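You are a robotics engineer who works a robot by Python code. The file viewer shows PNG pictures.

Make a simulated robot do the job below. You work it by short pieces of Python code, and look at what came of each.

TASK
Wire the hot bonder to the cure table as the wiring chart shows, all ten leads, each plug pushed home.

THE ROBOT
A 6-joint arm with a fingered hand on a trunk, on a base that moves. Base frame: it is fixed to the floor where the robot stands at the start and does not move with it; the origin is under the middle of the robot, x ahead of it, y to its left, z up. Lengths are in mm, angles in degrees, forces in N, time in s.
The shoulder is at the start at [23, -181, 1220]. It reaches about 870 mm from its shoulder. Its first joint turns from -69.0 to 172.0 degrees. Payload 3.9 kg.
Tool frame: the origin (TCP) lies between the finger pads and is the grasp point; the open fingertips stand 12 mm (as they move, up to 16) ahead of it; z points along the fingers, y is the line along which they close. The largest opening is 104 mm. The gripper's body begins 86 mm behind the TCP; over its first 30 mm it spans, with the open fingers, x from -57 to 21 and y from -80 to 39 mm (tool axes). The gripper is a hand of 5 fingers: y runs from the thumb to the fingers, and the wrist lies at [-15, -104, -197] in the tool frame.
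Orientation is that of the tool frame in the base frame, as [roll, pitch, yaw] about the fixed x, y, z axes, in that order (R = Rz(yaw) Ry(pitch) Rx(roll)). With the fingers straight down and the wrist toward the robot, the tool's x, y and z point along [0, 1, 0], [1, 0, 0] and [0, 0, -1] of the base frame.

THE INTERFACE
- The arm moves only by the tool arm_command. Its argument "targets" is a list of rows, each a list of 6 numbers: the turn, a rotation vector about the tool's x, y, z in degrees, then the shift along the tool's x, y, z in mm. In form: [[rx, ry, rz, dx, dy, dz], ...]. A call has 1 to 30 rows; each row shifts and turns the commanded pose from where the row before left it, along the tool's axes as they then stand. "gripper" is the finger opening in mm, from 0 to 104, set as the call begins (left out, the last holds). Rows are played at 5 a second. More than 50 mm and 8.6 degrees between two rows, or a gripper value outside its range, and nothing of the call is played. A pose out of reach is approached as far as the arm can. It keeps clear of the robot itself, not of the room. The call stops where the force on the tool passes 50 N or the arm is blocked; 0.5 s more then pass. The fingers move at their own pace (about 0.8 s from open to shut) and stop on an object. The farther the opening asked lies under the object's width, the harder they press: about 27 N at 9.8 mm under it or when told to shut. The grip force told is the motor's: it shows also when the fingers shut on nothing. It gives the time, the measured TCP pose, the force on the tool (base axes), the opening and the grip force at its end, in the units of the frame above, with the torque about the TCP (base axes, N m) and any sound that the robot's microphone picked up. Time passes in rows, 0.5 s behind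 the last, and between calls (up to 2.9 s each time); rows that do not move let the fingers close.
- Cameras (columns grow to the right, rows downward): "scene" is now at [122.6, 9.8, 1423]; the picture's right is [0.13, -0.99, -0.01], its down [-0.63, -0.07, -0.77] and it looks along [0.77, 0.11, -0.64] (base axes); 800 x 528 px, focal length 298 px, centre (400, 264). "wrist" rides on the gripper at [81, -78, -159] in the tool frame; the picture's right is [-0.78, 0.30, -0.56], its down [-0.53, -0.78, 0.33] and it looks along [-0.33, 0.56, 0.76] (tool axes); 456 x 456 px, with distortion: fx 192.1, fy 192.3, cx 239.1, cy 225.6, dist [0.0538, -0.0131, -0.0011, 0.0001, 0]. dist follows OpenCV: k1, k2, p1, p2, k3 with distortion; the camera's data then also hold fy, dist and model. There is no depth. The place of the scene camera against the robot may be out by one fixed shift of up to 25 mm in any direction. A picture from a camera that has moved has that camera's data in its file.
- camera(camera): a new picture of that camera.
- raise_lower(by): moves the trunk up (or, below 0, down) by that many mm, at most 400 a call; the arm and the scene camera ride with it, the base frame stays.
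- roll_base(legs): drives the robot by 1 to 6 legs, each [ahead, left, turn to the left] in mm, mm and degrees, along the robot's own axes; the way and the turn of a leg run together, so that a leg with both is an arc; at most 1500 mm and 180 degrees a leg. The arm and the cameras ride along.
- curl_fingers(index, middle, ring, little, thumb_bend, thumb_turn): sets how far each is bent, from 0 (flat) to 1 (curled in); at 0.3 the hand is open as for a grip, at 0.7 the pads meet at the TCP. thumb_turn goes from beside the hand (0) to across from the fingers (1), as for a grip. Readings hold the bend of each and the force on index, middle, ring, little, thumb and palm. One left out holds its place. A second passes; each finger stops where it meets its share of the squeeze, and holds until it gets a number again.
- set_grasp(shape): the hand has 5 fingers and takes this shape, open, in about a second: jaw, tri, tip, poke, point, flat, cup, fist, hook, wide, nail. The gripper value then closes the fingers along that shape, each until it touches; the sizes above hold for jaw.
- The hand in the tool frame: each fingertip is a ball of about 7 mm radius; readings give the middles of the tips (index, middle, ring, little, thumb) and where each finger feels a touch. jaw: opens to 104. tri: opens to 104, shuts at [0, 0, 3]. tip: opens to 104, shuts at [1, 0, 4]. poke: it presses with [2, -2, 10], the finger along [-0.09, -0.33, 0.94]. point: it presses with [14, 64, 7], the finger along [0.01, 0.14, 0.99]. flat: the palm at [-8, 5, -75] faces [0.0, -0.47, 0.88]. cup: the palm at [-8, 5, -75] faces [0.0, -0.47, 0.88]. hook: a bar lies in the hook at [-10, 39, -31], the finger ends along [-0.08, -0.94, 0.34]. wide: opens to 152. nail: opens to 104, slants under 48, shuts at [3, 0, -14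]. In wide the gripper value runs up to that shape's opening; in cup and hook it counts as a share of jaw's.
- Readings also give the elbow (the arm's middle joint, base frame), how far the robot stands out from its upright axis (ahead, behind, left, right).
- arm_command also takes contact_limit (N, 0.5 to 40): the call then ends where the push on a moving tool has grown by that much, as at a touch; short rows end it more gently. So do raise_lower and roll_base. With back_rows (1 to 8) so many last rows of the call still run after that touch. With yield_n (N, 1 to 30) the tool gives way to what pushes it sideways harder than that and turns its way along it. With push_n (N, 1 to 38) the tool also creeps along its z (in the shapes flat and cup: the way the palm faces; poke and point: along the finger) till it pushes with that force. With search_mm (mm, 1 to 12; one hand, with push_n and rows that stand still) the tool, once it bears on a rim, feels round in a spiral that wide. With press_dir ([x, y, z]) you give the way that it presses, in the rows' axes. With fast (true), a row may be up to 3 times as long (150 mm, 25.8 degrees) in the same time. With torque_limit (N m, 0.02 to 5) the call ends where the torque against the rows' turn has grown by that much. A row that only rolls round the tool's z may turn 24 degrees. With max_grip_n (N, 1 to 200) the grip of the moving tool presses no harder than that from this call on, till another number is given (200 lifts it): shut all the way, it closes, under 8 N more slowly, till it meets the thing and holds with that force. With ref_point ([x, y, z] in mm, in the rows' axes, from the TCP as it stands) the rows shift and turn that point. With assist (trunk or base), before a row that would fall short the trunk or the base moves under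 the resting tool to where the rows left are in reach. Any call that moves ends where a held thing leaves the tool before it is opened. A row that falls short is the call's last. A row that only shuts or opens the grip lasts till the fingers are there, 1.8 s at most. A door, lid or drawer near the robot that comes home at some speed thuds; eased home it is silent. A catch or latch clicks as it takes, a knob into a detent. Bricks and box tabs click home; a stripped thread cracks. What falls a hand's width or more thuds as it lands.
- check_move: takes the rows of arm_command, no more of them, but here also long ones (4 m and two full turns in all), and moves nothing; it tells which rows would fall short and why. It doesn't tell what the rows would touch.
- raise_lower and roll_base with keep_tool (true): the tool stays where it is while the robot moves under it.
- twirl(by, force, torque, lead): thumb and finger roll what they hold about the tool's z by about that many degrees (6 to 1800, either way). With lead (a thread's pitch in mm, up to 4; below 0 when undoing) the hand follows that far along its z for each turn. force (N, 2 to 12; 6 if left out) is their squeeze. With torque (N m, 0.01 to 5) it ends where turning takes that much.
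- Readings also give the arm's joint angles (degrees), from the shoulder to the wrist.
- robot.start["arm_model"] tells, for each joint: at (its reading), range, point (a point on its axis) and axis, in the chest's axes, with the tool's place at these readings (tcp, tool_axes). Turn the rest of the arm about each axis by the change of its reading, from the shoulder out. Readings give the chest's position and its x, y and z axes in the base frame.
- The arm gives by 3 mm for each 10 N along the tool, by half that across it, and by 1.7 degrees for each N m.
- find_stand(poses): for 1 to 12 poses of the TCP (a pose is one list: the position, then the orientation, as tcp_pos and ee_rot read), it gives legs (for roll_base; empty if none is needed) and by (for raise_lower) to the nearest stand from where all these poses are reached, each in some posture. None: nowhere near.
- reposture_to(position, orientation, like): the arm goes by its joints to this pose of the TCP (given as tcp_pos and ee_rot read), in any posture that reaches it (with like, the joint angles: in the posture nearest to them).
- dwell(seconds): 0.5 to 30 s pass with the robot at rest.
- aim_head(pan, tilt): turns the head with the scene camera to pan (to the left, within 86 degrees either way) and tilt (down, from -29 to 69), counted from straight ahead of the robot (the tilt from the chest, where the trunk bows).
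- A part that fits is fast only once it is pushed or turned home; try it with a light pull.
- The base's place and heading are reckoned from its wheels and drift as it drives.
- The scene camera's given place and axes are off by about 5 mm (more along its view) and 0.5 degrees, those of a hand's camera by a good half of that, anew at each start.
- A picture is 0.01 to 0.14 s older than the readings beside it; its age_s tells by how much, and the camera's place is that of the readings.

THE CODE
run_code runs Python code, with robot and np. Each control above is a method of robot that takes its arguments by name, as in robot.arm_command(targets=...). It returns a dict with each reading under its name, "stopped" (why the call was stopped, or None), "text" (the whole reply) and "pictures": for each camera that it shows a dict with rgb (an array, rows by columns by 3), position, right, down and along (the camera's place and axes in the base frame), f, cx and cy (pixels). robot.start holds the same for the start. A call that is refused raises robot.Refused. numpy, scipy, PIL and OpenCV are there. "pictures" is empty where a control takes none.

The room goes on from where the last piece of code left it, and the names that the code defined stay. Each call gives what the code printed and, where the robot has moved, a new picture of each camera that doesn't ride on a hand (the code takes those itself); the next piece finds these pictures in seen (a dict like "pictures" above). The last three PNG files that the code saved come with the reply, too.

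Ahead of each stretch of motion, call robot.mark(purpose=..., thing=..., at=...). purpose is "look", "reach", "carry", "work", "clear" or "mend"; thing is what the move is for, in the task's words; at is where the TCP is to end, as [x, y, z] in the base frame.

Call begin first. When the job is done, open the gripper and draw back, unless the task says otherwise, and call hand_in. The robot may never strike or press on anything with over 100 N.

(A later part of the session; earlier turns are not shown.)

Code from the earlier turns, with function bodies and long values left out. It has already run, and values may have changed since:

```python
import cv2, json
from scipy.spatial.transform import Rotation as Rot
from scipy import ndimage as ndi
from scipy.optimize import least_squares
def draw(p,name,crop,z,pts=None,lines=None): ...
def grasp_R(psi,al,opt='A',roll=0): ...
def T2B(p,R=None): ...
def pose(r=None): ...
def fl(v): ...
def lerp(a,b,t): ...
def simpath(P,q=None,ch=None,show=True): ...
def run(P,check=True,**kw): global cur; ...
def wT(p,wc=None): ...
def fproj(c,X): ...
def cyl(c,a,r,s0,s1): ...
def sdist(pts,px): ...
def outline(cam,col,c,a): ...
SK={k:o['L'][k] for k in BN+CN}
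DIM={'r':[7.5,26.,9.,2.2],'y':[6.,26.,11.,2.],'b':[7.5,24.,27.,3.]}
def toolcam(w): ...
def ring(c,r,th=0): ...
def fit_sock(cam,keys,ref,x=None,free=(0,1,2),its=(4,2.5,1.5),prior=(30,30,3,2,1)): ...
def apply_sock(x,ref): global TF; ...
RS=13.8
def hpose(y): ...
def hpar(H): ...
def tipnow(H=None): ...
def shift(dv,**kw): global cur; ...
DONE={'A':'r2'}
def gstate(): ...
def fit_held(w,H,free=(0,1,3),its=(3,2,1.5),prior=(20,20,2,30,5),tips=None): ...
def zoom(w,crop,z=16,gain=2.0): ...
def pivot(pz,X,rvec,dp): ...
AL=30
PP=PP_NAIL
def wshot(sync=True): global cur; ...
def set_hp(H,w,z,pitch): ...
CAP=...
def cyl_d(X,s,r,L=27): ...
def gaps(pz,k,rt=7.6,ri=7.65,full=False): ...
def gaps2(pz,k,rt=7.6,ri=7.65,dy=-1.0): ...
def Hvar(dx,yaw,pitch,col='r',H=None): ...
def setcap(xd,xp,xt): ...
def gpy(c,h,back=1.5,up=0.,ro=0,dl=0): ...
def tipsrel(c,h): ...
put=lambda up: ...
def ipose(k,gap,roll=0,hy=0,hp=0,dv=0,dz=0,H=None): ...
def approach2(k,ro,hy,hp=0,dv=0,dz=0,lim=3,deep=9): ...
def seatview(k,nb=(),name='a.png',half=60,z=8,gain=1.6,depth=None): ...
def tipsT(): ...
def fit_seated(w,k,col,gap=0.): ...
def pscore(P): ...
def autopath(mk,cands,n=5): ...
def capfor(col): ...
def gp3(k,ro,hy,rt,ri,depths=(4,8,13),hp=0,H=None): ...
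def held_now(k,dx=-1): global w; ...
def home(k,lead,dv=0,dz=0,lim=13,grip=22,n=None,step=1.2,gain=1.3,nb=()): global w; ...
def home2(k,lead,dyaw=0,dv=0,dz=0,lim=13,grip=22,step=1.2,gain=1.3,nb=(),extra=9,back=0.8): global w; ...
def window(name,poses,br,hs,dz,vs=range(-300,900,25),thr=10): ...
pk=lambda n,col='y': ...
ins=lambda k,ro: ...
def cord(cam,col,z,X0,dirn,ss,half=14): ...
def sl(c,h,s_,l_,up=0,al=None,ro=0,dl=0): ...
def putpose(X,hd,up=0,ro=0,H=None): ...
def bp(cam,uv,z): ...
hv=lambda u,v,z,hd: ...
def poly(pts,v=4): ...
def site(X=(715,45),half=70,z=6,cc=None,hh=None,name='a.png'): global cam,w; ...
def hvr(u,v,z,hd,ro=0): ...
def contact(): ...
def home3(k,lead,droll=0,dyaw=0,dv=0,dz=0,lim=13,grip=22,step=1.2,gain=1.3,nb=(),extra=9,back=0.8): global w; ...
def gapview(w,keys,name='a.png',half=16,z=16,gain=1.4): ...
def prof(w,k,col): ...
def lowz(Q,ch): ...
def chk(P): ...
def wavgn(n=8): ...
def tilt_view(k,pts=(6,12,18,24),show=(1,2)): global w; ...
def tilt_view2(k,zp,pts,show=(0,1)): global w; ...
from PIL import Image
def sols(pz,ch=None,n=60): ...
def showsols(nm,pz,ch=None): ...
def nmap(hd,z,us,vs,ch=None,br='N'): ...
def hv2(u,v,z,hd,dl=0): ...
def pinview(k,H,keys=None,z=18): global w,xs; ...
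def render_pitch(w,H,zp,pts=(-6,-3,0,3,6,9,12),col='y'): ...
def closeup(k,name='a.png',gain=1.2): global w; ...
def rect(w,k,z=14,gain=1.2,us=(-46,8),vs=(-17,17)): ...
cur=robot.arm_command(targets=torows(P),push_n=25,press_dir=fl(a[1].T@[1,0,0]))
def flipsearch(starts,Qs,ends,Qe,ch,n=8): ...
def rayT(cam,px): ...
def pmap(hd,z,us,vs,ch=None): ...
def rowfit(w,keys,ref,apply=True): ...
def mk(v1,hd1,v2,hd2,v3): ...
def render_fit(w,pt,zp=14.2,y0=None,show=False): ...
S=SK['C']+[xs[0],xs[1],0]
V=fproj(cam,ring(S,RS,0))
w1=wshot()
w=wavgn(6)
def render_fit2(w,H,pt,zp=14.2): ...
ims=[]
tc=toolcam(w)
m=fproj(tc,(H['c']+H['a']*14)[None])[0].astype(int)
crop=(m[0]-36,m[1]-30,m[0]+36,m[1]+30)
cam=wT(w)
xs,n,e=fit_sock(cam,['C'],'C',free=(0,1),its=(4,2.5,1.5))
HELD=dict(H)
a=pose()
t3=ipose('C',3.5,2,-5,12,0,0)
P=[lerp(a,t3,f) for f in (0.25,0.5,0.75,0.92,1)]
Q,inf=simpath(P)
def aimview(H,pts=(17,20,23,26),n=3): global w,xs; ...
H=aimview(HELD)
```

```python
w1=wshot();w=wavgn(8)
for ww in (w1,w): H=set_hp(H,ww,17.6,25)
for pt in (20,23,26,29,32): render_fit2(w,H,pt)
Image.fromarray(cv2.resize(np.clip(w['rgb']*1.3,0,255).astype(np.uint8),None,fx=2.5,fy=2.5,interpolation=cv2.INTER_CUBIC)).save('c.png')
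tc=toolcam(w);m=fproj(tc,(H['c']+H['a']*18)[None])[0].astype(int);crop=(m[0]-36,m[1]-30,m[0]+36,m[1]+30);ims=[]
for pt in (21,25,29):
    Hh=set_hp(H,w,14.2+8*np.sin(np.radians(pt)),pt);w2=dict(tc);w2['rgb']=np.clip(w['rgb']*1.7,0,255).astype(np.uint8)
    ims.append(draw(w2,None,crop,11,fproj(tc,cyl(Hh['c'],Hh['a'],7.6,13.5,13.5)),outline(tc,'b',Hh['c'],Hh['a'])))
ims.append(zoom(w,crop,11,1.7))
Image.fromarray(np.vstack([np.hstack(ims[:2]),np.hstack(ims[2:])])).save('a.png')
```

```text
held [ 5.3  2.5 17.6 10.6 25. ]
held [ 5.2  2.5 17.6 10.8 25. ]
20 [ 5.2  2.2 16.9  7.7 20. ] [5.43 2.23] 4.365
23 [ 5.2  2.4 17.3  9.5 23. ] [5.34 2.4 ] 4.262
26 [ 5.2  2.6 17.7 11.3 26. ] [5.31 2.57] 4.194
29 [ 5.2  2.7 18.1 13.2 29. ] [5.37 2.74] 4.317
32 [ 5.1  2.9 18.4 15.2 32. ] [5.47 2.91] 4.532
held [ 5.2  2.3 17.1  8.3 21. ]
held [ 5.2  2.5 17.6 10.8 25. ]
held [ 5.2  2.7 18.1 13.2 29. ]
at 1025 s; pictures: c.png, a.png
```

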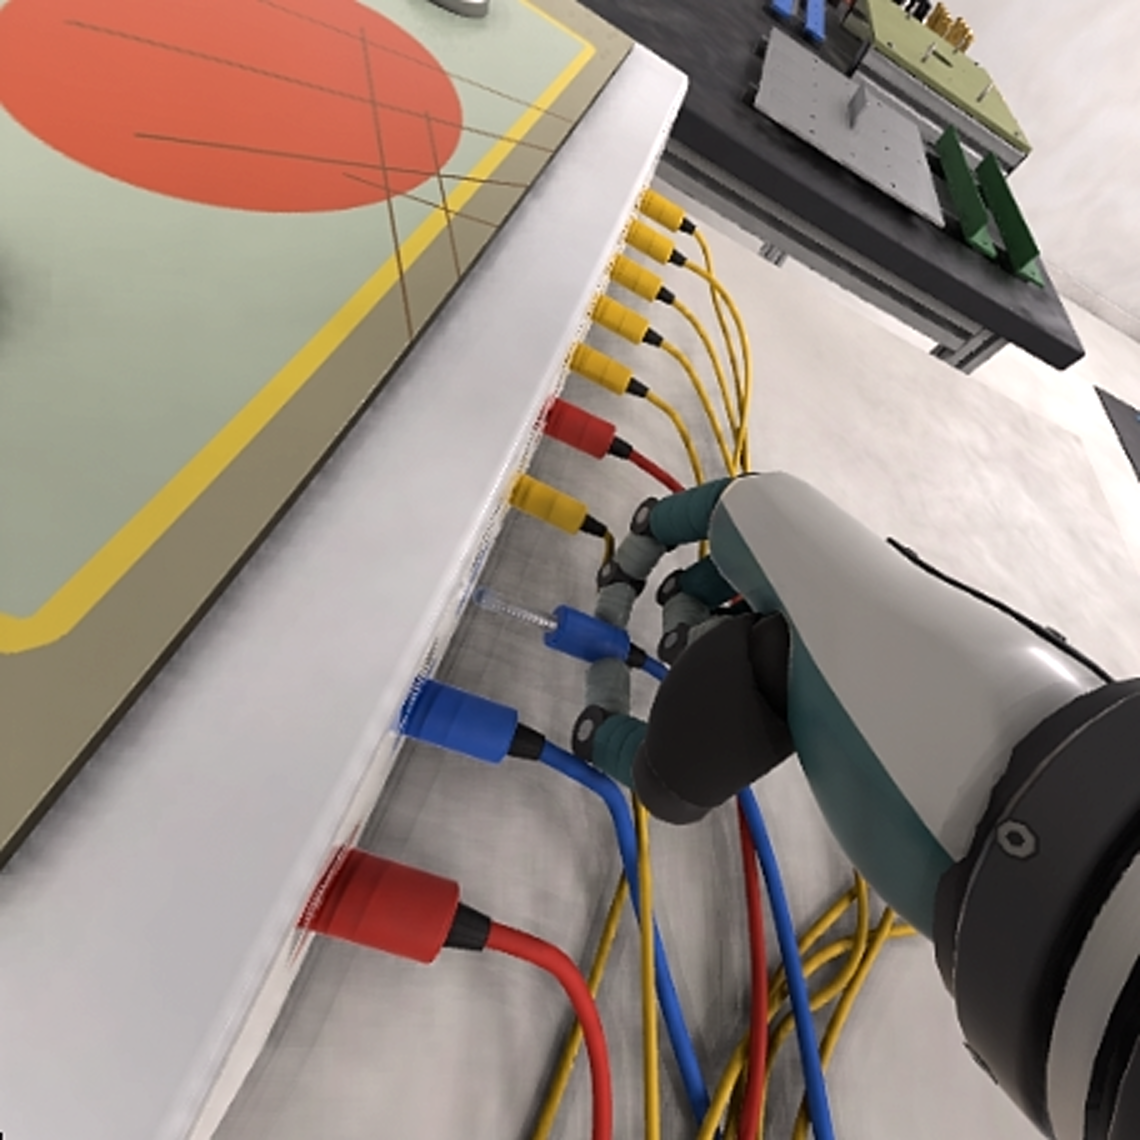

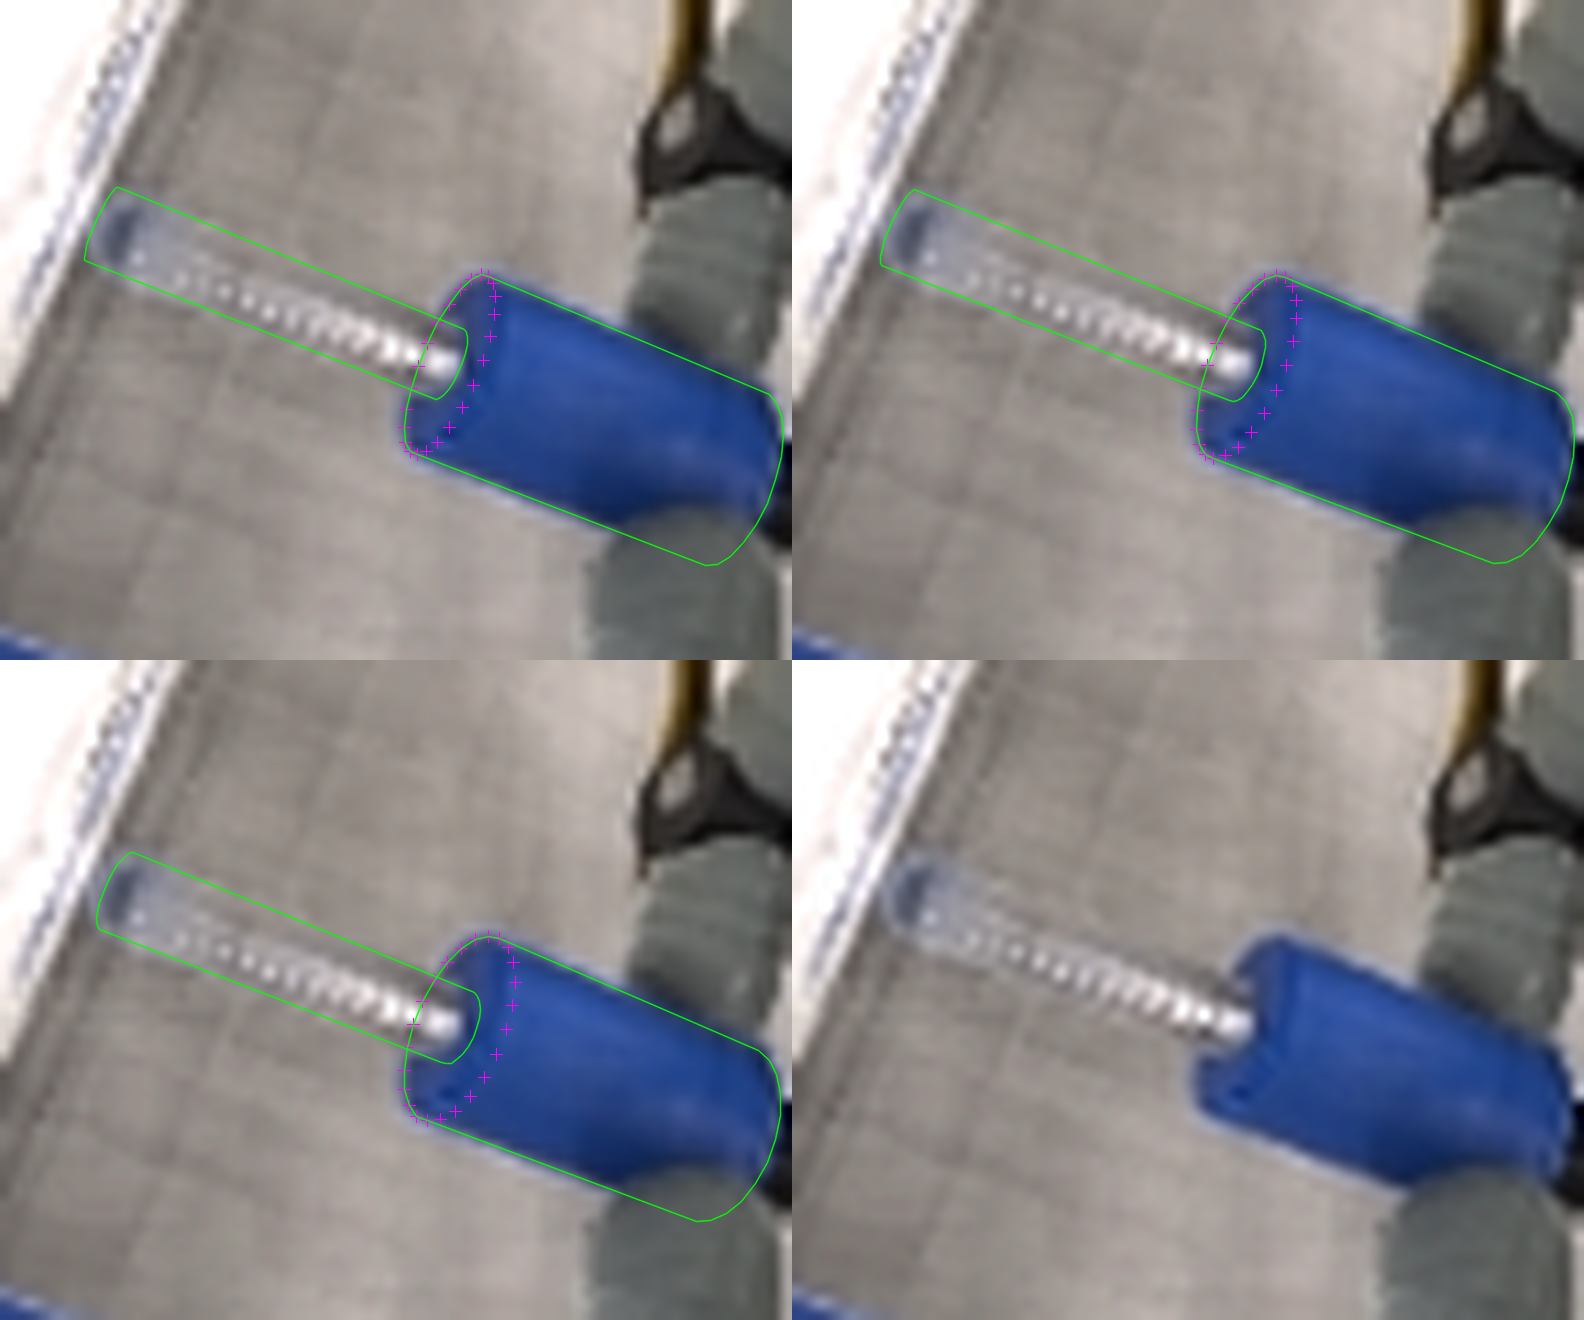

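```python
off=[]
for k,col in (('A','r'),('B','b'),('D','y'),('E','r')):
    cc,aa=fit_seated(w,k,col);off.append(cc-SK[k]+[13.5,0,0])
H=set_hp(H,w,17.55,24.7);print('tip',(tipnow(H)-SK['C']).round(1));a_=pose()[1]@H['a'];print(np.degrees([np.arctan2(a_[1],a_[0]),np.arcsin(a_[2])]).round(1))
print('cam',(wT(w)['position']-SK['C']).round(1))
print(np.round(off,1))
```

```text
A centre [-11.9   1.7  -0.3] yaw,pitch [-2.4 -0.1] 0.17
B centre [-15.7   1.1   0.5] yaw,pitch [-0.1 -0. ] 0.27
D centre [-15.2   2.    0.4] yaw,pitch [-3.3 -0.1] 0.08
E centre [-16.8   1.2   0.7] yaw,pitch [0. 0.] 0.11
held [ 5.2  2.5 17.6 10.6 24.7]
tip [-4.5  5.2  1. ]
[ 5.2 12.9]
cam [ -8.2  71.5 147.3]
[[ 1.6  1.7 -0.3]
 [-2.2  1.1  0.5]
 [-1.7  2.   0.4]
 [-3.3  1.2  0.7]]
at 1025 s; pictures: none, as the robot has not moved
```

```python
apply_sock([-2,1.4,0],'C');HELD=H
print('tip',(tipnow()-SK['C']).round(1))
shift([(-0.4,-2,-0.3),(0,-1.8,-0.3),(0.6,0,0)]+[(1.2,0,0)]*6,contact_limit=3.5);print(cur['stopped']);gstate()
print('tip',(tipnow()-SK['C']).round(1),contact())
H=aimview(HELD,pts=(19,22,25,28,31))
for k,col in (('B','b'),('D','y'),('E','r')): fit_seated(w,k,col)
```

```text
tip [-2.5  3.8  1. ]
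stopped in row 8: the force on the tool changed by as much as was asked; the commanded pose now lies on the row's line, as far along as the tool got
t 1027.0 z 838.4 w 7.3 grip 15.9 [16.1, 0.0, 0.0, 0.1, 16.8, 0.0] tips [8.2, 10.3, -12.9] [1.9, -13.0, -14.5] touch [[6.1, 5.7, -13.4], None, None, None, [3.3, -9.0, -14.4]] F [-2.8  2.1  0.1] stopped in row 8: the force on the tool changed by as much as was asked; the commanded pose now lies on the row's line, as far along as the tool got
tip [ 2.1 -0.3 -0.8] (array([-2.8,  2.1,  0.1]), [[807.0, -39.0, 847.0], [791.0, -27.0, 848.0], [776.0, -15.0, 848.0]])
held [ 5.3  2.5 17.6  9.8 24.7]
pinch [-50.1  -6.6 -11.1]
19 [ 5.3  2.2 16.8  6.7 19. ] [5.45 2.13] 4.523
22 [ 5.3  2.4 17.2  8.3 22. ] [5.38 2.32] 4.452
25 [ 5.3  2.6 17.6  9.9 25. ] [5.33 2.53] 4.415
28 [ 5.3  2.7 18.  11.9 28. ] [5.32 2.68] 4.416
31 [ 5.2  2.9 18.3 14.  31. ] [5.39 2.84] 4.482
[0. 0. 0. 0. 0.] None None tip rel [ 1.9 -1.8 -0.3] world yaw,pitch [ 4.2 12.9]
B centre [-13.1  -1.3  -0.1] yaw,pitch [0.1 0. ] 0.36
D centre [-12.3  -1.8  -0.3] yaw,pitch [-0.5 -0. ] 0.06
E centre [-13.5  -1.7  -0.1] yaw,pitch [-0.1 -0. ] 0.14
at 1028 s; pictures: scene, a.png
```

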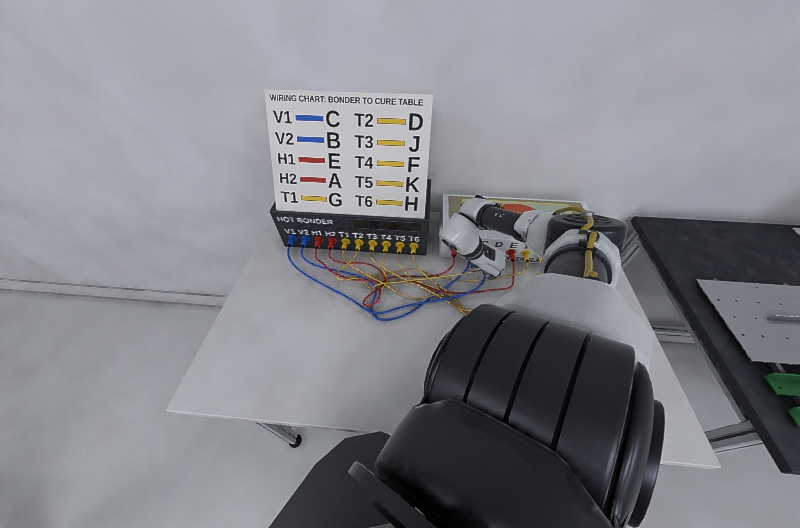

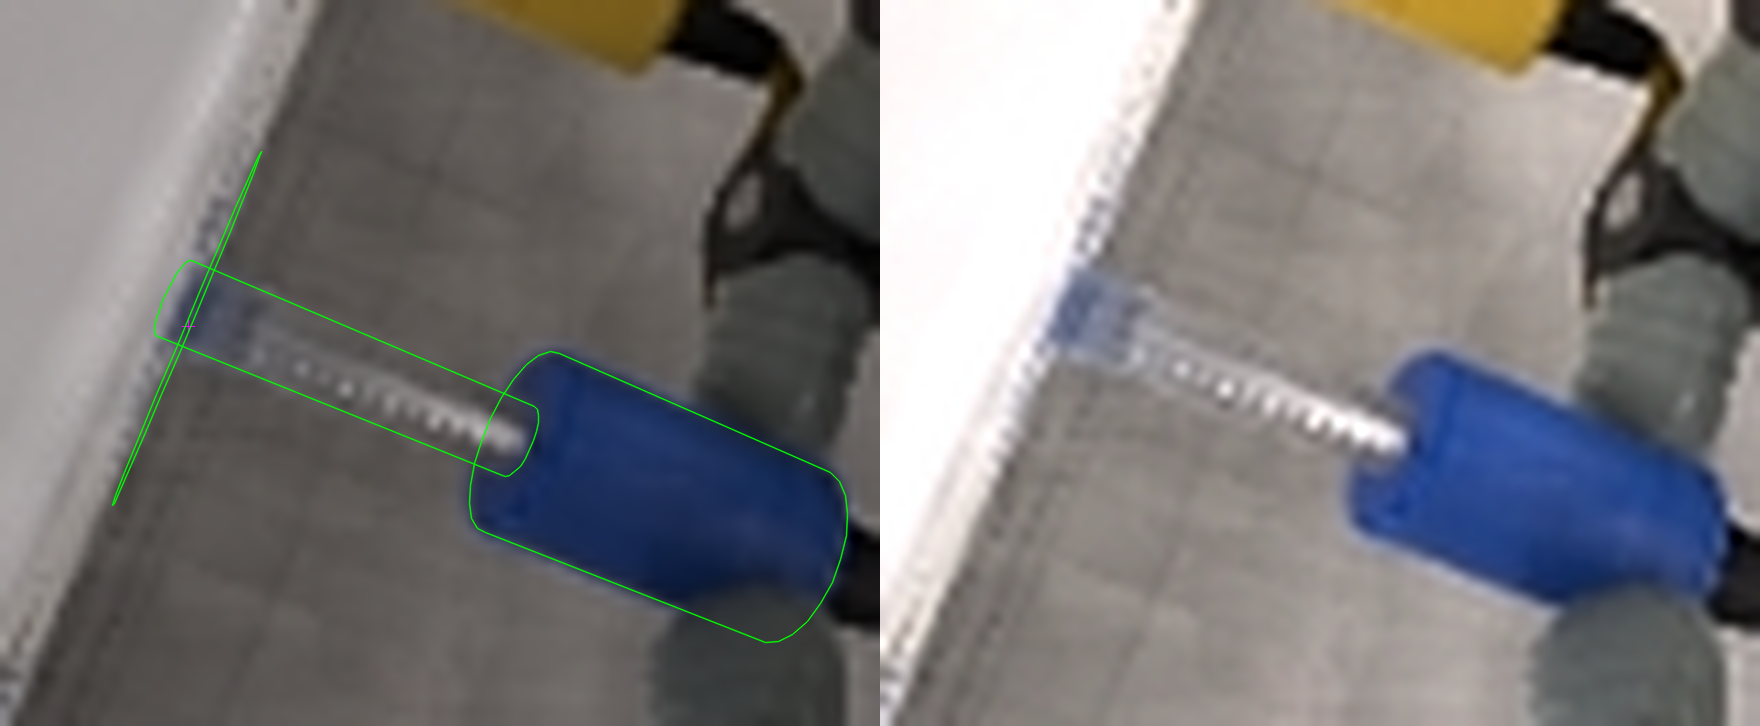

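```python
apply_sock([0.5,-1.6,0],'C');HELD=H
a=pose();X=tipnow();print((X-SK['C']).round(1));ax_=a[1]@HELD['a']
P=[pivot(a,X,ax_*(-4*min(1,i/3)),ax_*0.9*i) for i in range(1,6)]
Q,inf=simpath(P);assert min(inf['margin'])>5
ok=run(P,contact_limit=4.5);gstate();print('tip',(tipnow()-SK['C']).round(1),contact())
H=aimview(HELD,pts=(19,22,25,28,31))
for k,col in (('B','b'),('D','y'),('E','r')): fit_seated(w,k,col)
```

```text
[ 1.4 -0.2 -0.3]
{'n': 5, 'err': np.float64(0.0), 'margin': [51.0, 82.0, 55.0, 17.0, 32.0, 132.0], 'clear': 41, 'sigma': 57, 'step': 4, 'zmin': 839, 'qend': [-11.0, 63.0, 57.0, -147.0, 83.0, -40.0]}
t 1029.7 z 840.4 w 6.9 grip 16.0 [16.5, 0.0, 0.1, 0.0, 17.2, 0.1] tips [6.8, 8.8, -14.1] [1.9, -13.0, -14.5] touch [[6.5, 6.4, -13.6], None, None, None, [1.8, -8.3, -14.7]] F [-3.7  2.6 -1.1] None
tip [ 2.9 -0.   0.7] (array([-3.7,  2.6, -1.1]), [[811.0, -34.0, 848.0], [795.0, -23.0, 843.0], [779.0, -12.0, 839.0]])
held [ 5.2  2.7 17.6 10.4 24.7]
pinch [-47.7  -4.   -9.3]
19 [ 5.2  2.3 16.8  7.2 19. ] [5.39 2.31] 4.116
22 [ 5.2  2.5 17.2  8.8 22. ] [5.28 2.51] 4.003
25 [ 5.2  2.7 17.6 10.6 25. ] [5.24 2.68] 3.968
28 [ 5.2  2.9 18.  12.2 28. ] [5.21 2.88] 3.99
31 [ 5.2  3.  18.3 14.3 31. ] [5.24 3.04] 4.079
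[0. 0. 0. 0. 0.] None None tip rel [4.3 1.  1.1] world yaw,pitch [ 4.5 12.4]
B centre [-13.7   1.2   0. ] yaw,pitch [ 0. -0.] 0.21
D centre [-14.2  -0.2   0.2] yaw,pitch [ 1.7 -0. ] 0.07
E centre [-14.7   0.9   0.2] yaw,pitch [ 0.7 -0. ] 0.08
at 1030 s; pictures: scene, a.png
```

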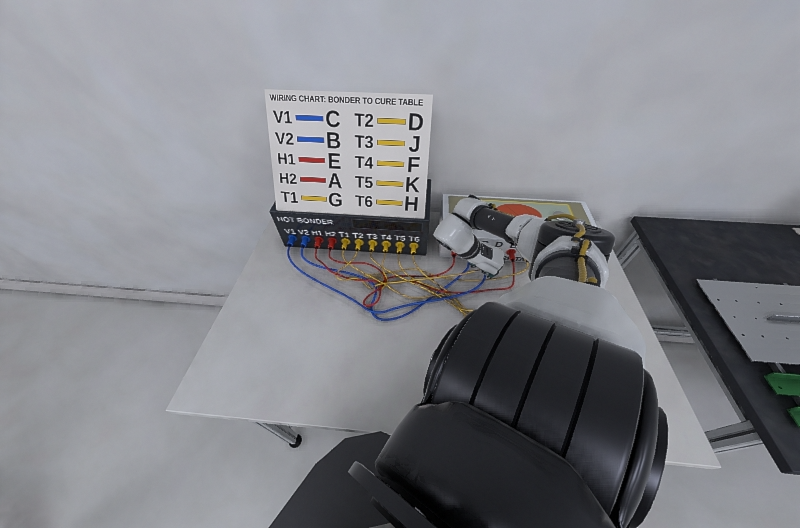

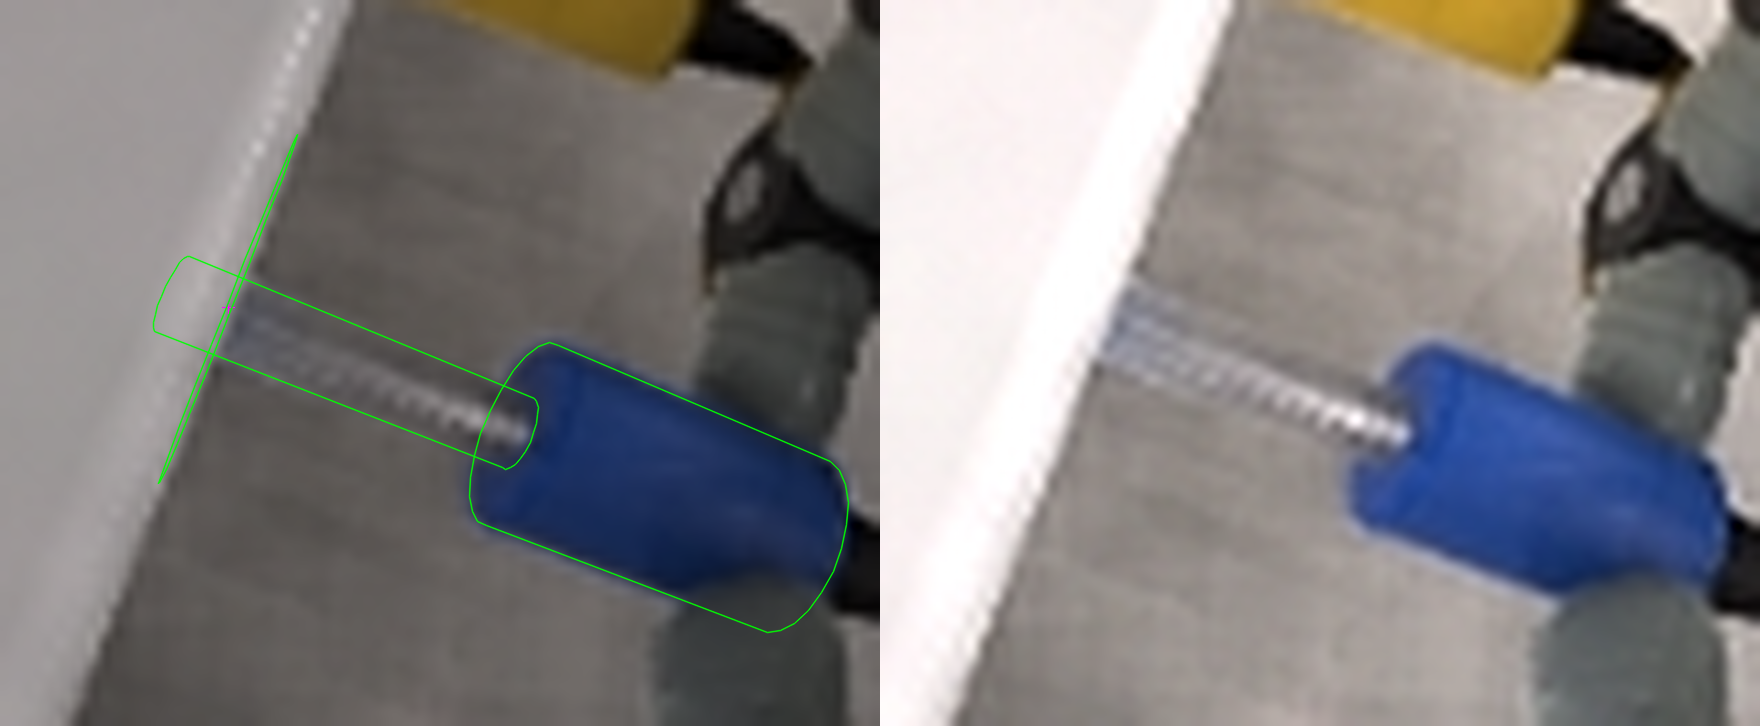

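```python
apply_sock([-0.6,0.6,0],'C');HELD=H
a=pose();X=tipnow();G=HELD['c']-8.5*HELD['a'];g0=a[0]+a[1]@G;print('tip',(X-SK['C']).round(1),'G',(g0-SK['C']).round(1))
R1=ipose('C',0,0,-3,7)[1]
X0=np.r_[X[0],SK['C'][1],SK['C'][2]];d0=g0-X0;Ln=np.linalg.norm(d0);d1=np.array([-Ln,0,0.8])
P=[]
for f in np.linspace(0,1,8)[1:]:
    d=d0*(1-f)+d1*f;d*=Ln/np.linalg.norm(d);R=lerp(a,(a[0],R1),f)[1];P.append((X0+[2.5*f,0,0]+d-R@G,R))
Q,inf=simpath(P);assert min(inf['margin'])>5
ok=run(P,contact_limit=6);gstate();print(contact())
w=wavgn(3);p,R=pose()
# start the fit from a plug that lies along the socket's axis through the pinch
gw=p+R@G;aw=(X0+[2.5,0,0]-gw);aw/=np.linalg.norm(aw);H=dict(HELD);H['a']=R.T@aw;H['c']=G+8.5*H['a'];print('guess',hpar(H).round(1))
H=aimview(H,pts=())
for k,col in (('B','b'),('D','y'),('E','r')): fit_seated(w,k,col)
```

```text
tip [4.9 0.4 1.1] G [-45.3  -3.6 -10. ]
{'n': 7, 'err': np.float64(0.0), 'margin': [46.0, 79.0, 57.0, 18.0, 32.0, 133.0], 'clear': 43, 'sigma': 56, 'step': 1, 'zmin': 842, 'qend': [-20.0, 68.0, 65.0, -142.0, 78.0, -33.0]}
t 1032.1 z 851.3 w 6.6 grip 15.9 [18.0, 0.0, 0.0, 0.1, 14.6, 0.0] tips [7.3, 10.6, -13.0] [1.9, -13.0, -14.5] touch [[7.6, 6.0, -10.6], None, None, None, [3.4, -7.2, -14.9]] F [-1.5 -1.8 -3.8] None
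(array([-1.5, -1.8, -3.8]), [[846.0, -14.0, 869.0], [839.0, -22.0, 852.0], [833.0, -30.0, 835.0]])
guess [ 6.1  1.9 14.8  4.5  5.5]
held [ 6.2  1.5 14.8  3.1  5.5]
pinch [-45.   -2.7   2.1]
[0. 0. 0. 0. 0.] None None tip rel [ 8.4 -1.4 -0. ] world yaw,pitch [ 0.3 -1.8]
B centre [-13.4  -0.7  -0. ] yaw,pitch [0. 0.] 0.26
D centre [-13.8  -1.4   0. ] yaw,pitch [-1.1 -0. ] 0.08
E centre [-14.7  -2.    0.1] yaw,pitch [0. 0.] 0.15
at 1032 s; pictures: scene, a.png
```

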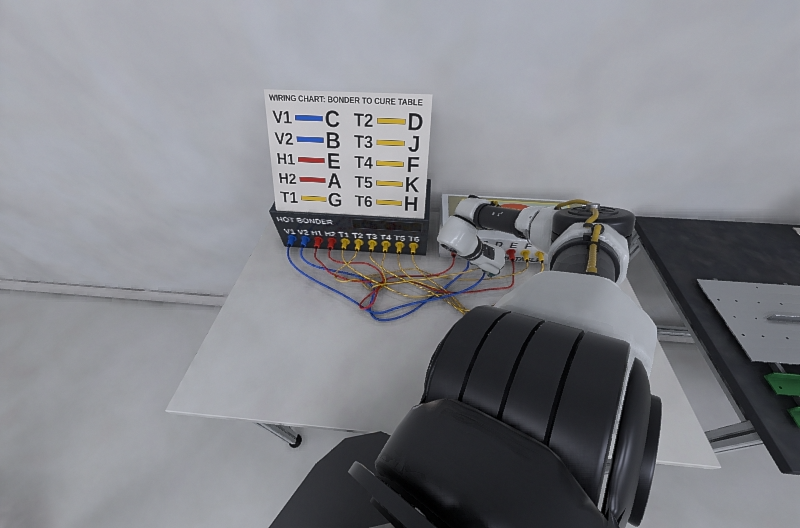

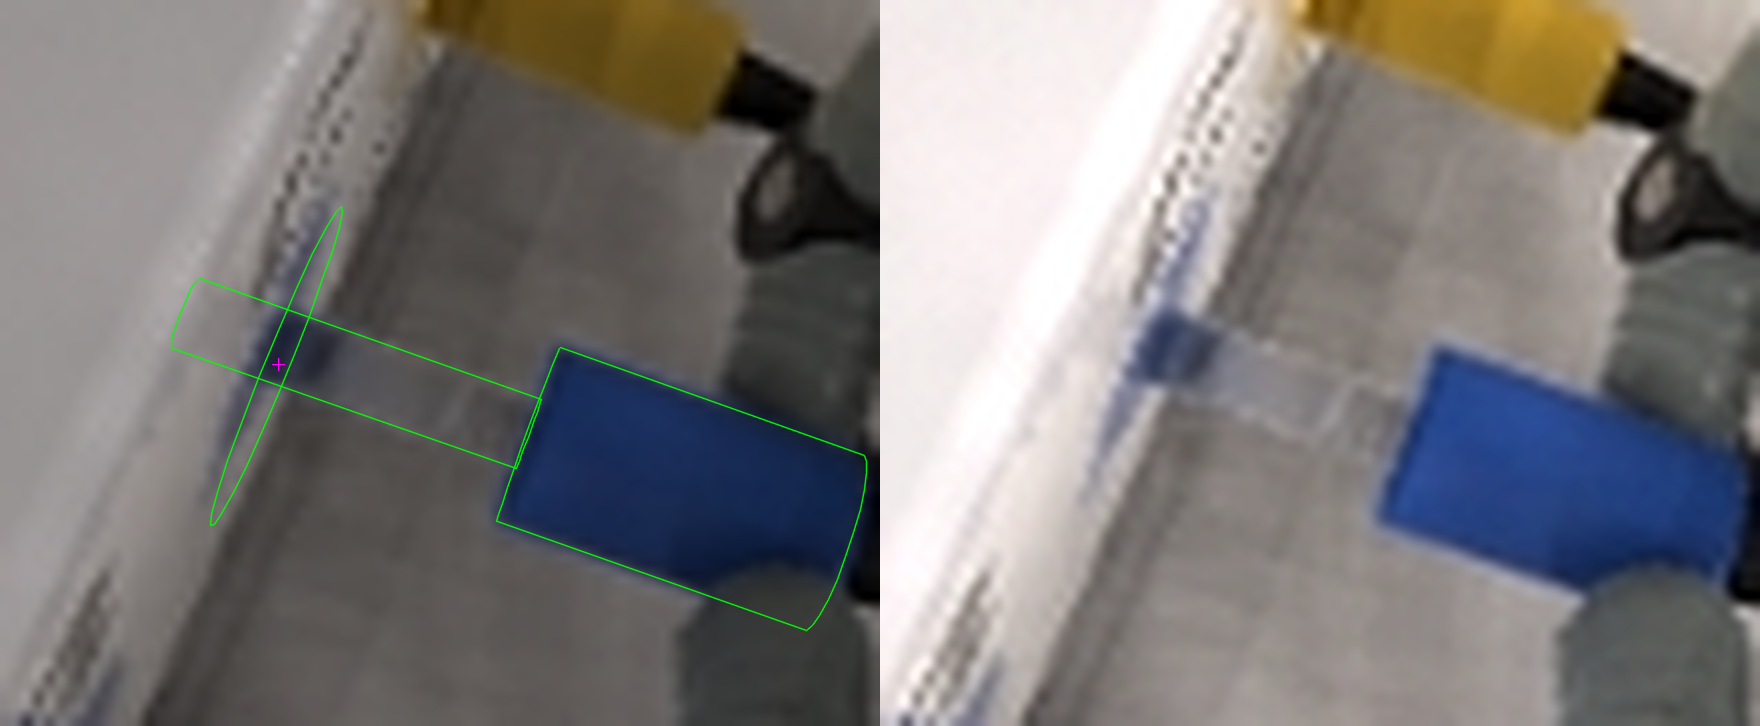

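```python
apply_sock([0,-1.2,0],'C');HELD=H
sn=home3('C','bL',droll=-0.5,dyaw=0,dv=0,dz=-1.3,lim=14,grip=22,back=0,step=1.3,extra=9,nb=(('B','b'),('D','y')))
print(sn,DONE.get('C'));gstate()
```

```text
STOP stopped in row 18: the force on the tool changed by as much as was asked; the commanded pose now lies on the row's line, as far along as the tool got
tip-socket [19.1  0.8 -1.7] F [-4.2  0.8  2.2] w 7.8 touch [[3.1, 5.9, -14.0], [0.1, -7.6, -14.8]] ["stopped in row 18: the force on the tool changed by as much as was asked; the commanded pose now lies on the row's line, as far along as the tool got"]
contact (array([-4.2,  0.8,  2.2]), [[849.0, 3.0, 850.0], [831.0, 6.0, 860.0], [814.0, 10.0, 869.0]])
False None
t 1036.4 z 850.2 w 7.8 grip 21.5 [22.1, 0.1, 0.0, 0.0, 26.8, 0.1] tips [3.1, 10.0, -13.7] [-0.1, -13.5, -16.5] touch [[3.1, 5.9, -14.0], None, None, None, [0.1, -7.6, -14.8]] F [-4.2  0.8  2.2] stopped in row 18: the force on the tool changed by as much as was asked; the commanded pose now lies on the row's line, as far along as the tool got
at 1036 s; pictures: scene, a.png
```

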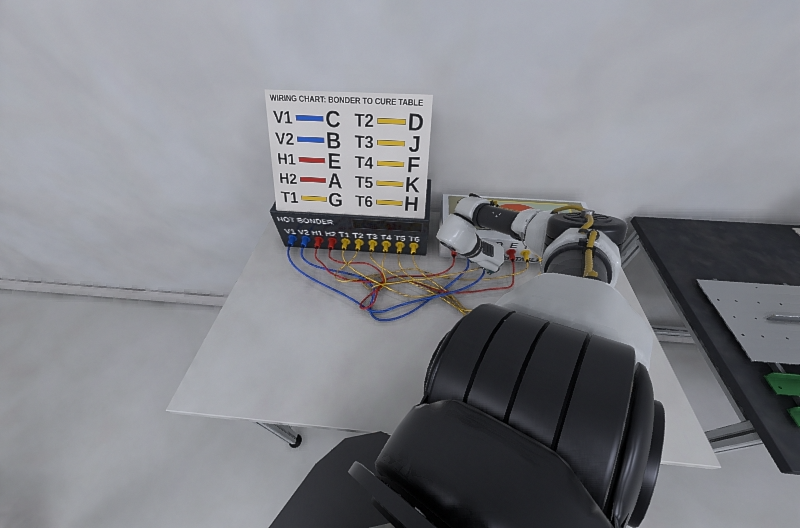

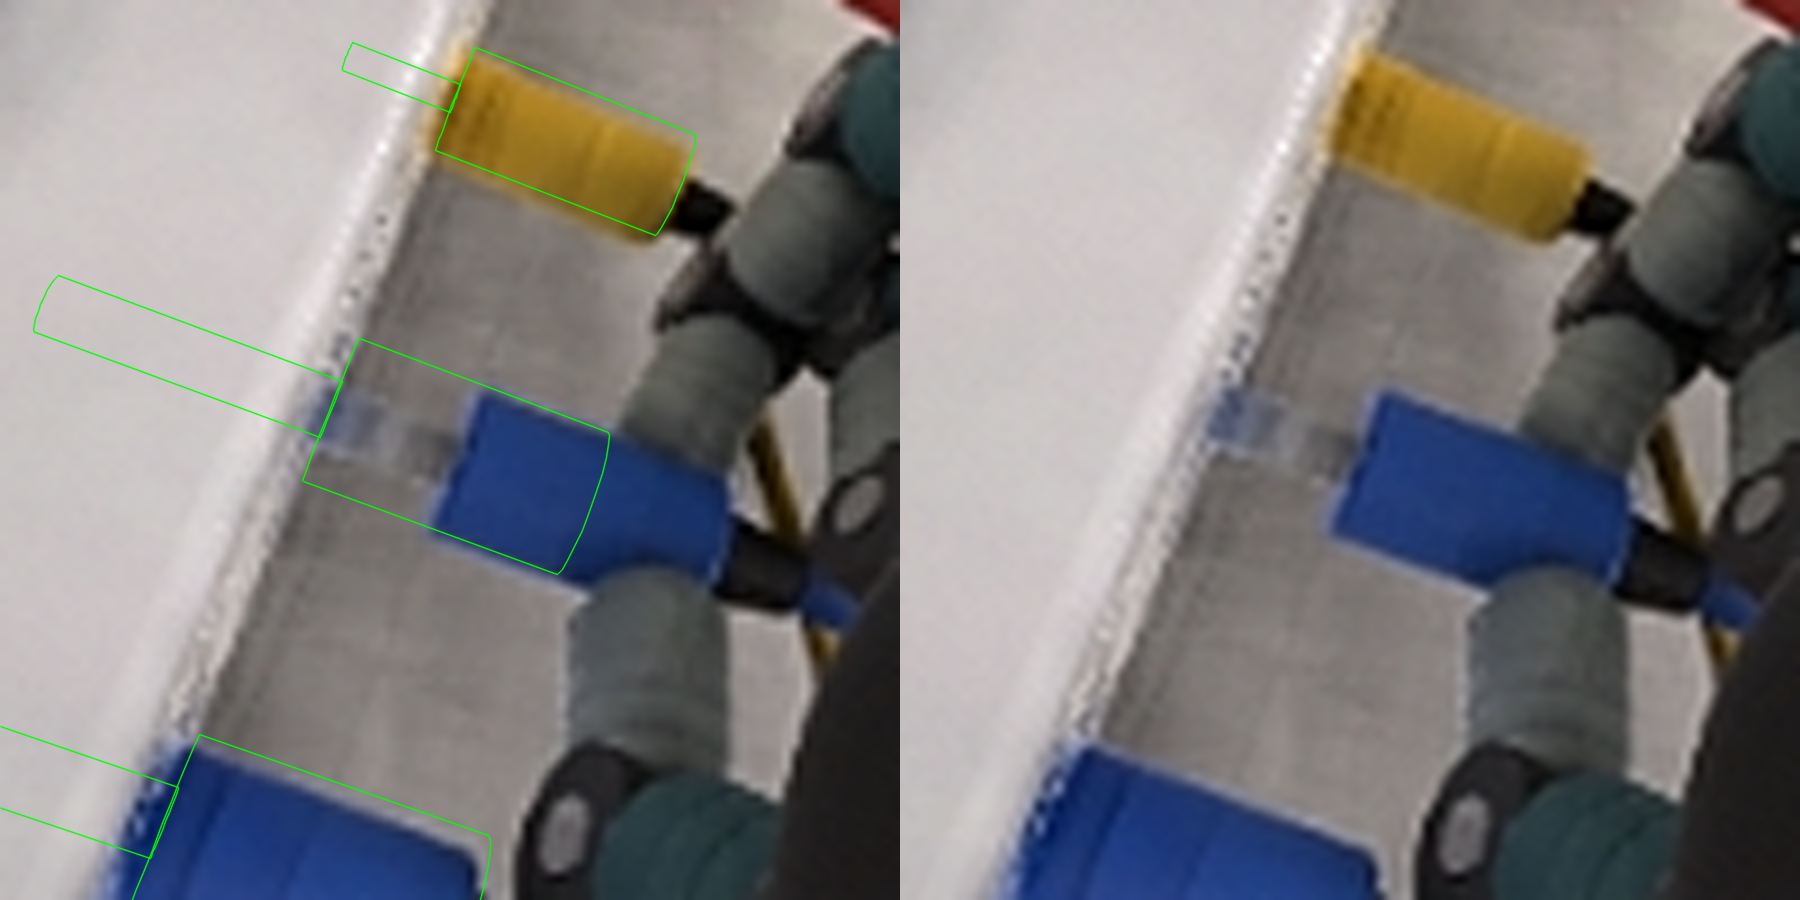

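```python
p,R=pose();H=dict(HELD);H['c']=R.T@(SK['C']+[-13.5-14,0,0]-p);H['a']=R.T@np.array([1.,0,0]);print(hpar(H).round(1))
H=aimview(H,pts=())
for k,col in (('B','b'),('D','y'),('E','r')): fit_seated(w,k,col)
p,R=pose();E_=Rot.from_matrix(R@grasp_R(0,AL).T).as_euler('zyx',degrees=True);print('hand yaw,pitch,roll',E_.round(1))
Image.fromarray(zoom(w,(150,170,330,350),6,1.4)).save('c.png')
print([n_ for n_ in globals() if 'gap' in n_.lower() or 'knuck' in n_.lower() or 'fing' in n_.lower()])
```

```text
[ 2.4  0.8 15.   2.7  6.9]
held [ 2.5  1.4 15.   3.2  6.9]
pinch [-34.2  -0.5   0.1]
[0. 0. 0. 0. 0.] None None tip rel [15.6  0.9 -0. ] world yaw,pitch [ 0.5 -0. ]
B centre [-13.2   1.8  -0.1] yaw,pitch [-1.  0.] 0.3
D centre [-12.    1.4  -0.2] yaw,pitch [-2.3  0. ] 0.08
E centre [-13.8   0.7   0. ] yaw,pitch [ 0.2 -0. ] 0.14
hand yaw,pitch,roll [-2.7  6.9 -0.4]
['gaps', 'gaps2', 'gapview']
at 1036 s; pictures: a.png, c.png
```

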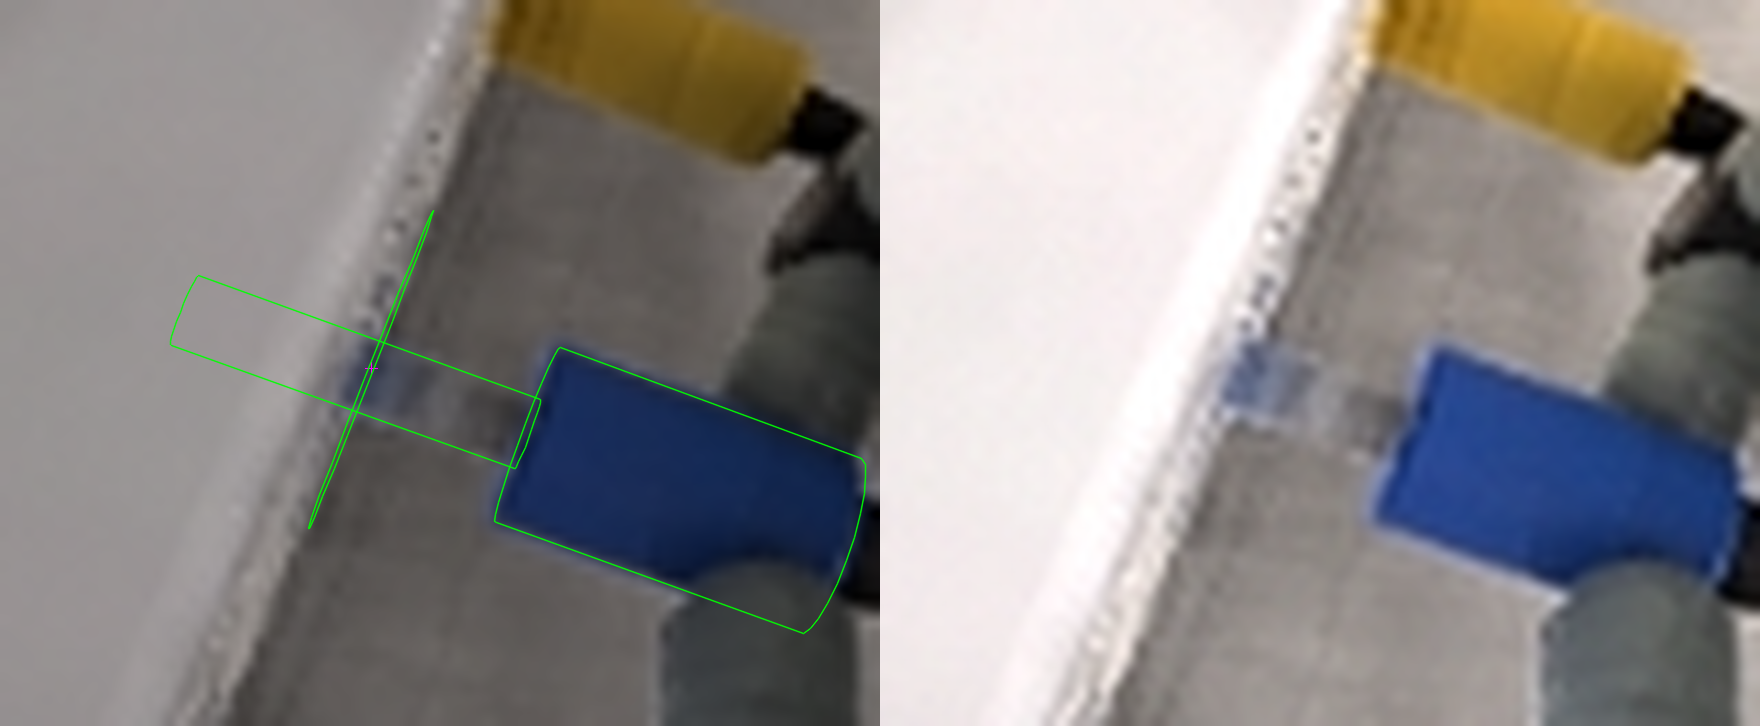

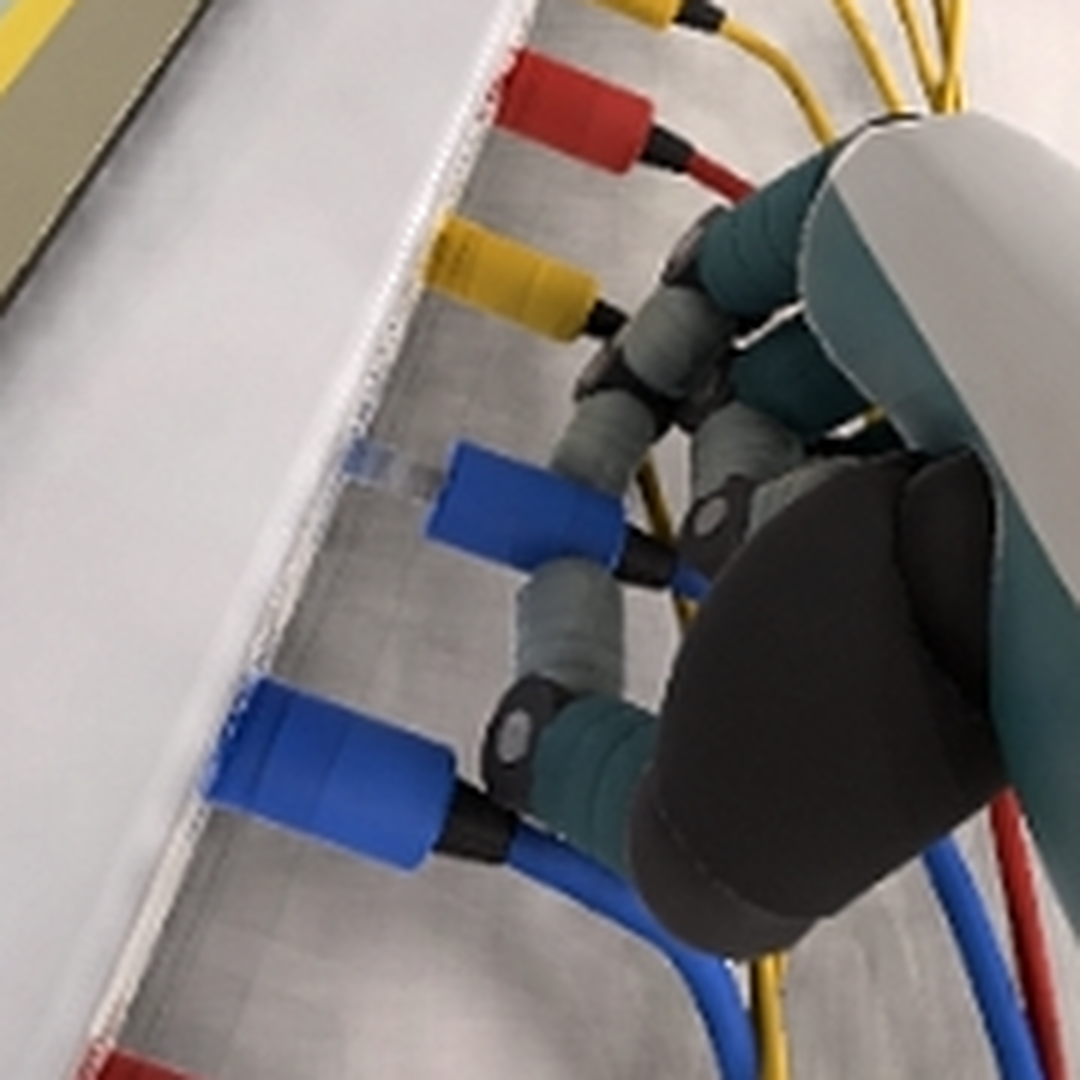

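```python
apply_sock([0.3,1.2,0],'C');HELD=H
print(CAP)
a=pose();print('now',gaps2(a,'C',7.6,6.3),gaps(a,'C',7.6,6.3,True))
G=HELD['c']-9*HELD['a'];gw=a[0]+a[1]@G;print((gw-SK['C']).round(1))
for dr in (0,2,4,6):
  for dy in (0,3):
    for dp in (0,-3):
      b=pivot(a,gw,[dr,dp,dy],[0,0,0]);print(dr,dy,dp,[gaps2((b[0]+[s_,0,0],b[1]),'C',7.6,6.3) for s_ in (5,10,16)])
```

```text
{'i': [((np.float64(2.3), np.float64(9.9), np.float64(-14.3)), (np.float64(4.0), np.float64(22.20425474463022), np.float64(-21.59979919260951)), 7.5), ((np.float64(4.0), np.float64(22.20425474463022), np.float64(-21.59979919260951)), (np.float64(6.0), np.float64(37.660275014262936), np.float64(-38.73287778087959)), 8.3), ((np.float64(6.0), np.float64(37.660275014262936), np.float64(-38.73287778087959)), (np.int64(6), np.int64(36), np.int64(-78)), 9)], 't': [((np.float64(1.1), np.float64(-13.2), np.float64(-14.8)), (np.float64(-1.0), np.float64(-32.460998324771914), np.float64(-22.29950654914998)), 8), ((np.float64(-1.0), np.float64(-32.460998324771914), np.float64(-22.29950654914998)), (np.float64(0.0), np.float64(-46.13421714413338), np.float64(-64.56245894386416)), 9.5)]}
now [2.8, -1.4, 8.4, 7.5] [(np.float64(3.1), [-39.0, -11.0, 6.0]), (np.float64(7.8), [-37.0, 16.0, 10.0])]
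[-36.7  -0.7  -0. ]
0 0 0 [[-1.8, -1.6, 5.9, 7.5], [-5.3, -1.6, 4.8, 7.5], [-5.6, -1.6, 4.8, 7.5]]
0 0 -3 [[-1.5, -1.7, 6.1, 7.4], [-5.2, -1.7, 4.8, 7.4], [-5.7, -1.7, 4.7, 7.4]]
0 3 0 [[-0.2, -1.5, 5.4, 7.4], [-4.3, -1.5, 4.7, 7.4], [-5.5, -1.5, 4.7, 7.4]]
0 3 -3 [[0.0, -1.6, 5.6, 7.4], [-4.1, -1.6, 4.7, 7.4], [-5.6, -1.6, 4.7, 7.4]]
2 0 0 [[-1.4, -0.8, 5.1, 6.5], [-4.5, -0.8, 3.8, 6.5], [-4.8, -0.8, 3.8, 6.5]]
2 0 -3 [[-1.1, -0.9, 5.3, 6.4], [-4.5, -0.9, 3.8, 6.4], [-4.9, -0.9, 3.7, 6.4]]
2 3 0 [[0.2, -0.7, 4.5, 6.4], [-3.6, -0.7, 3.7, 6.4], [-4.7, -0.7, 3.7, 6.4]]
2 3 -3 [[0.4, -0.8, 4.7, 6.4], [-3.5, -0.8, 3.7, 6.4], [-4.8, -0.8, 3.7, 6.4]]
4 0 0 [[-0.8, 0.1, 4.3, 5.5], [-3.7, 0.1, 2.8, 5.5], [-3.9, 0.1, 2.8, 5.5]]
4 0 -3 [[-0.6, -0.0, 4.5, 5.4], [-3.7, -0.0, 2.9, 5.4], [-4.0, -0.0, 2.7, 5.4]]
4 3 0 [[0.6, 0.2, 3.6, 5.4], [-2.9, 0.2, 2.7, 5.4], [-3.8, 0.2, 2.7, 5.4]]
4 3 -3 [[0.9, 0.1, 3.9, 5.4], [-2.8, 0.1, 2.7, 5.4], [-3.9, 0.1, 2.7, 5.4]]
6 0 0 [[-0.2, 1.0, 3.4, 4.4], [-2.8, 1.0, 1.8, 4.4], [-3.0, 1.0, 1.7, 4.4]]
6 0 -3 [[0.0, 0.9, 3.7, 4.4], [-2.8, 0.9, 1.8, 4.4], [-3.1, 0.9, 1.7, 4.4]]
6 3 0 [[1.2, 1.1, 2.7, 4.4], [-2.1, 1.1, 1.7, 4.4], [-2.9, 1.1, 1.7, 4.4]]
6 3 -3 [[1.4, 1.0, 3.0, 4.3], [-2.0, 1.0, 1.6, 4.3], [-3.0, 1.0, 1.6, 4.3]]
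at 1036 s; pictures: none, as the robot has not moved
```

```python
sn=home3('C','bL',droll=7,dyaw=3,dv=1.3,dz=0.7,lim=15,grip=22,back=0.3,step=1.2,extra=9,nb=(('B','b'),('D','y')))
print(sn,DONE.get('C'));gstate()
```

```text
STOP stopped in row 14: the force on the tool changed by as much as was asked; the commanded pose now lies on the row's line, as far along as the tool got
tip-socket [20.   3.   1.5] F [-5.8  1.4  1.2] w 7.8 touch [[3.5, 5.7, -13.1], [1.2, -8.0, -14.9]] ["stopped in row 14: the force on the tool changed by as much as was asked; the commanded pose now lies on the row's line, as far along as the tool got"]
contact (array([-5.8,  1.4,  1.2]), [[845.0, -24.0, 856.0], [826.0, -20.0, 860.0], [807.0, -15.0, 863.0]])
False None
t 1039.8 z 850.1 w 7.8 grip 21.8 [25.5, 0.0, 0.1, 0.0, 23.5, 0.1] tips [3.1, 10.0, -13.7] [0.9, -12.7, -15.7] touch [[3.5, 5.7, -13.1], None, None, None, [1.2, -8.0, -14.9]] F [-5.8  1.4  1.2] stopped in row 14: the force on the tool changed by as much as was asked; the commanded pose now lies on the row's line, as far along as the tool got
at 1040 s; pictures: scene, a.png
```

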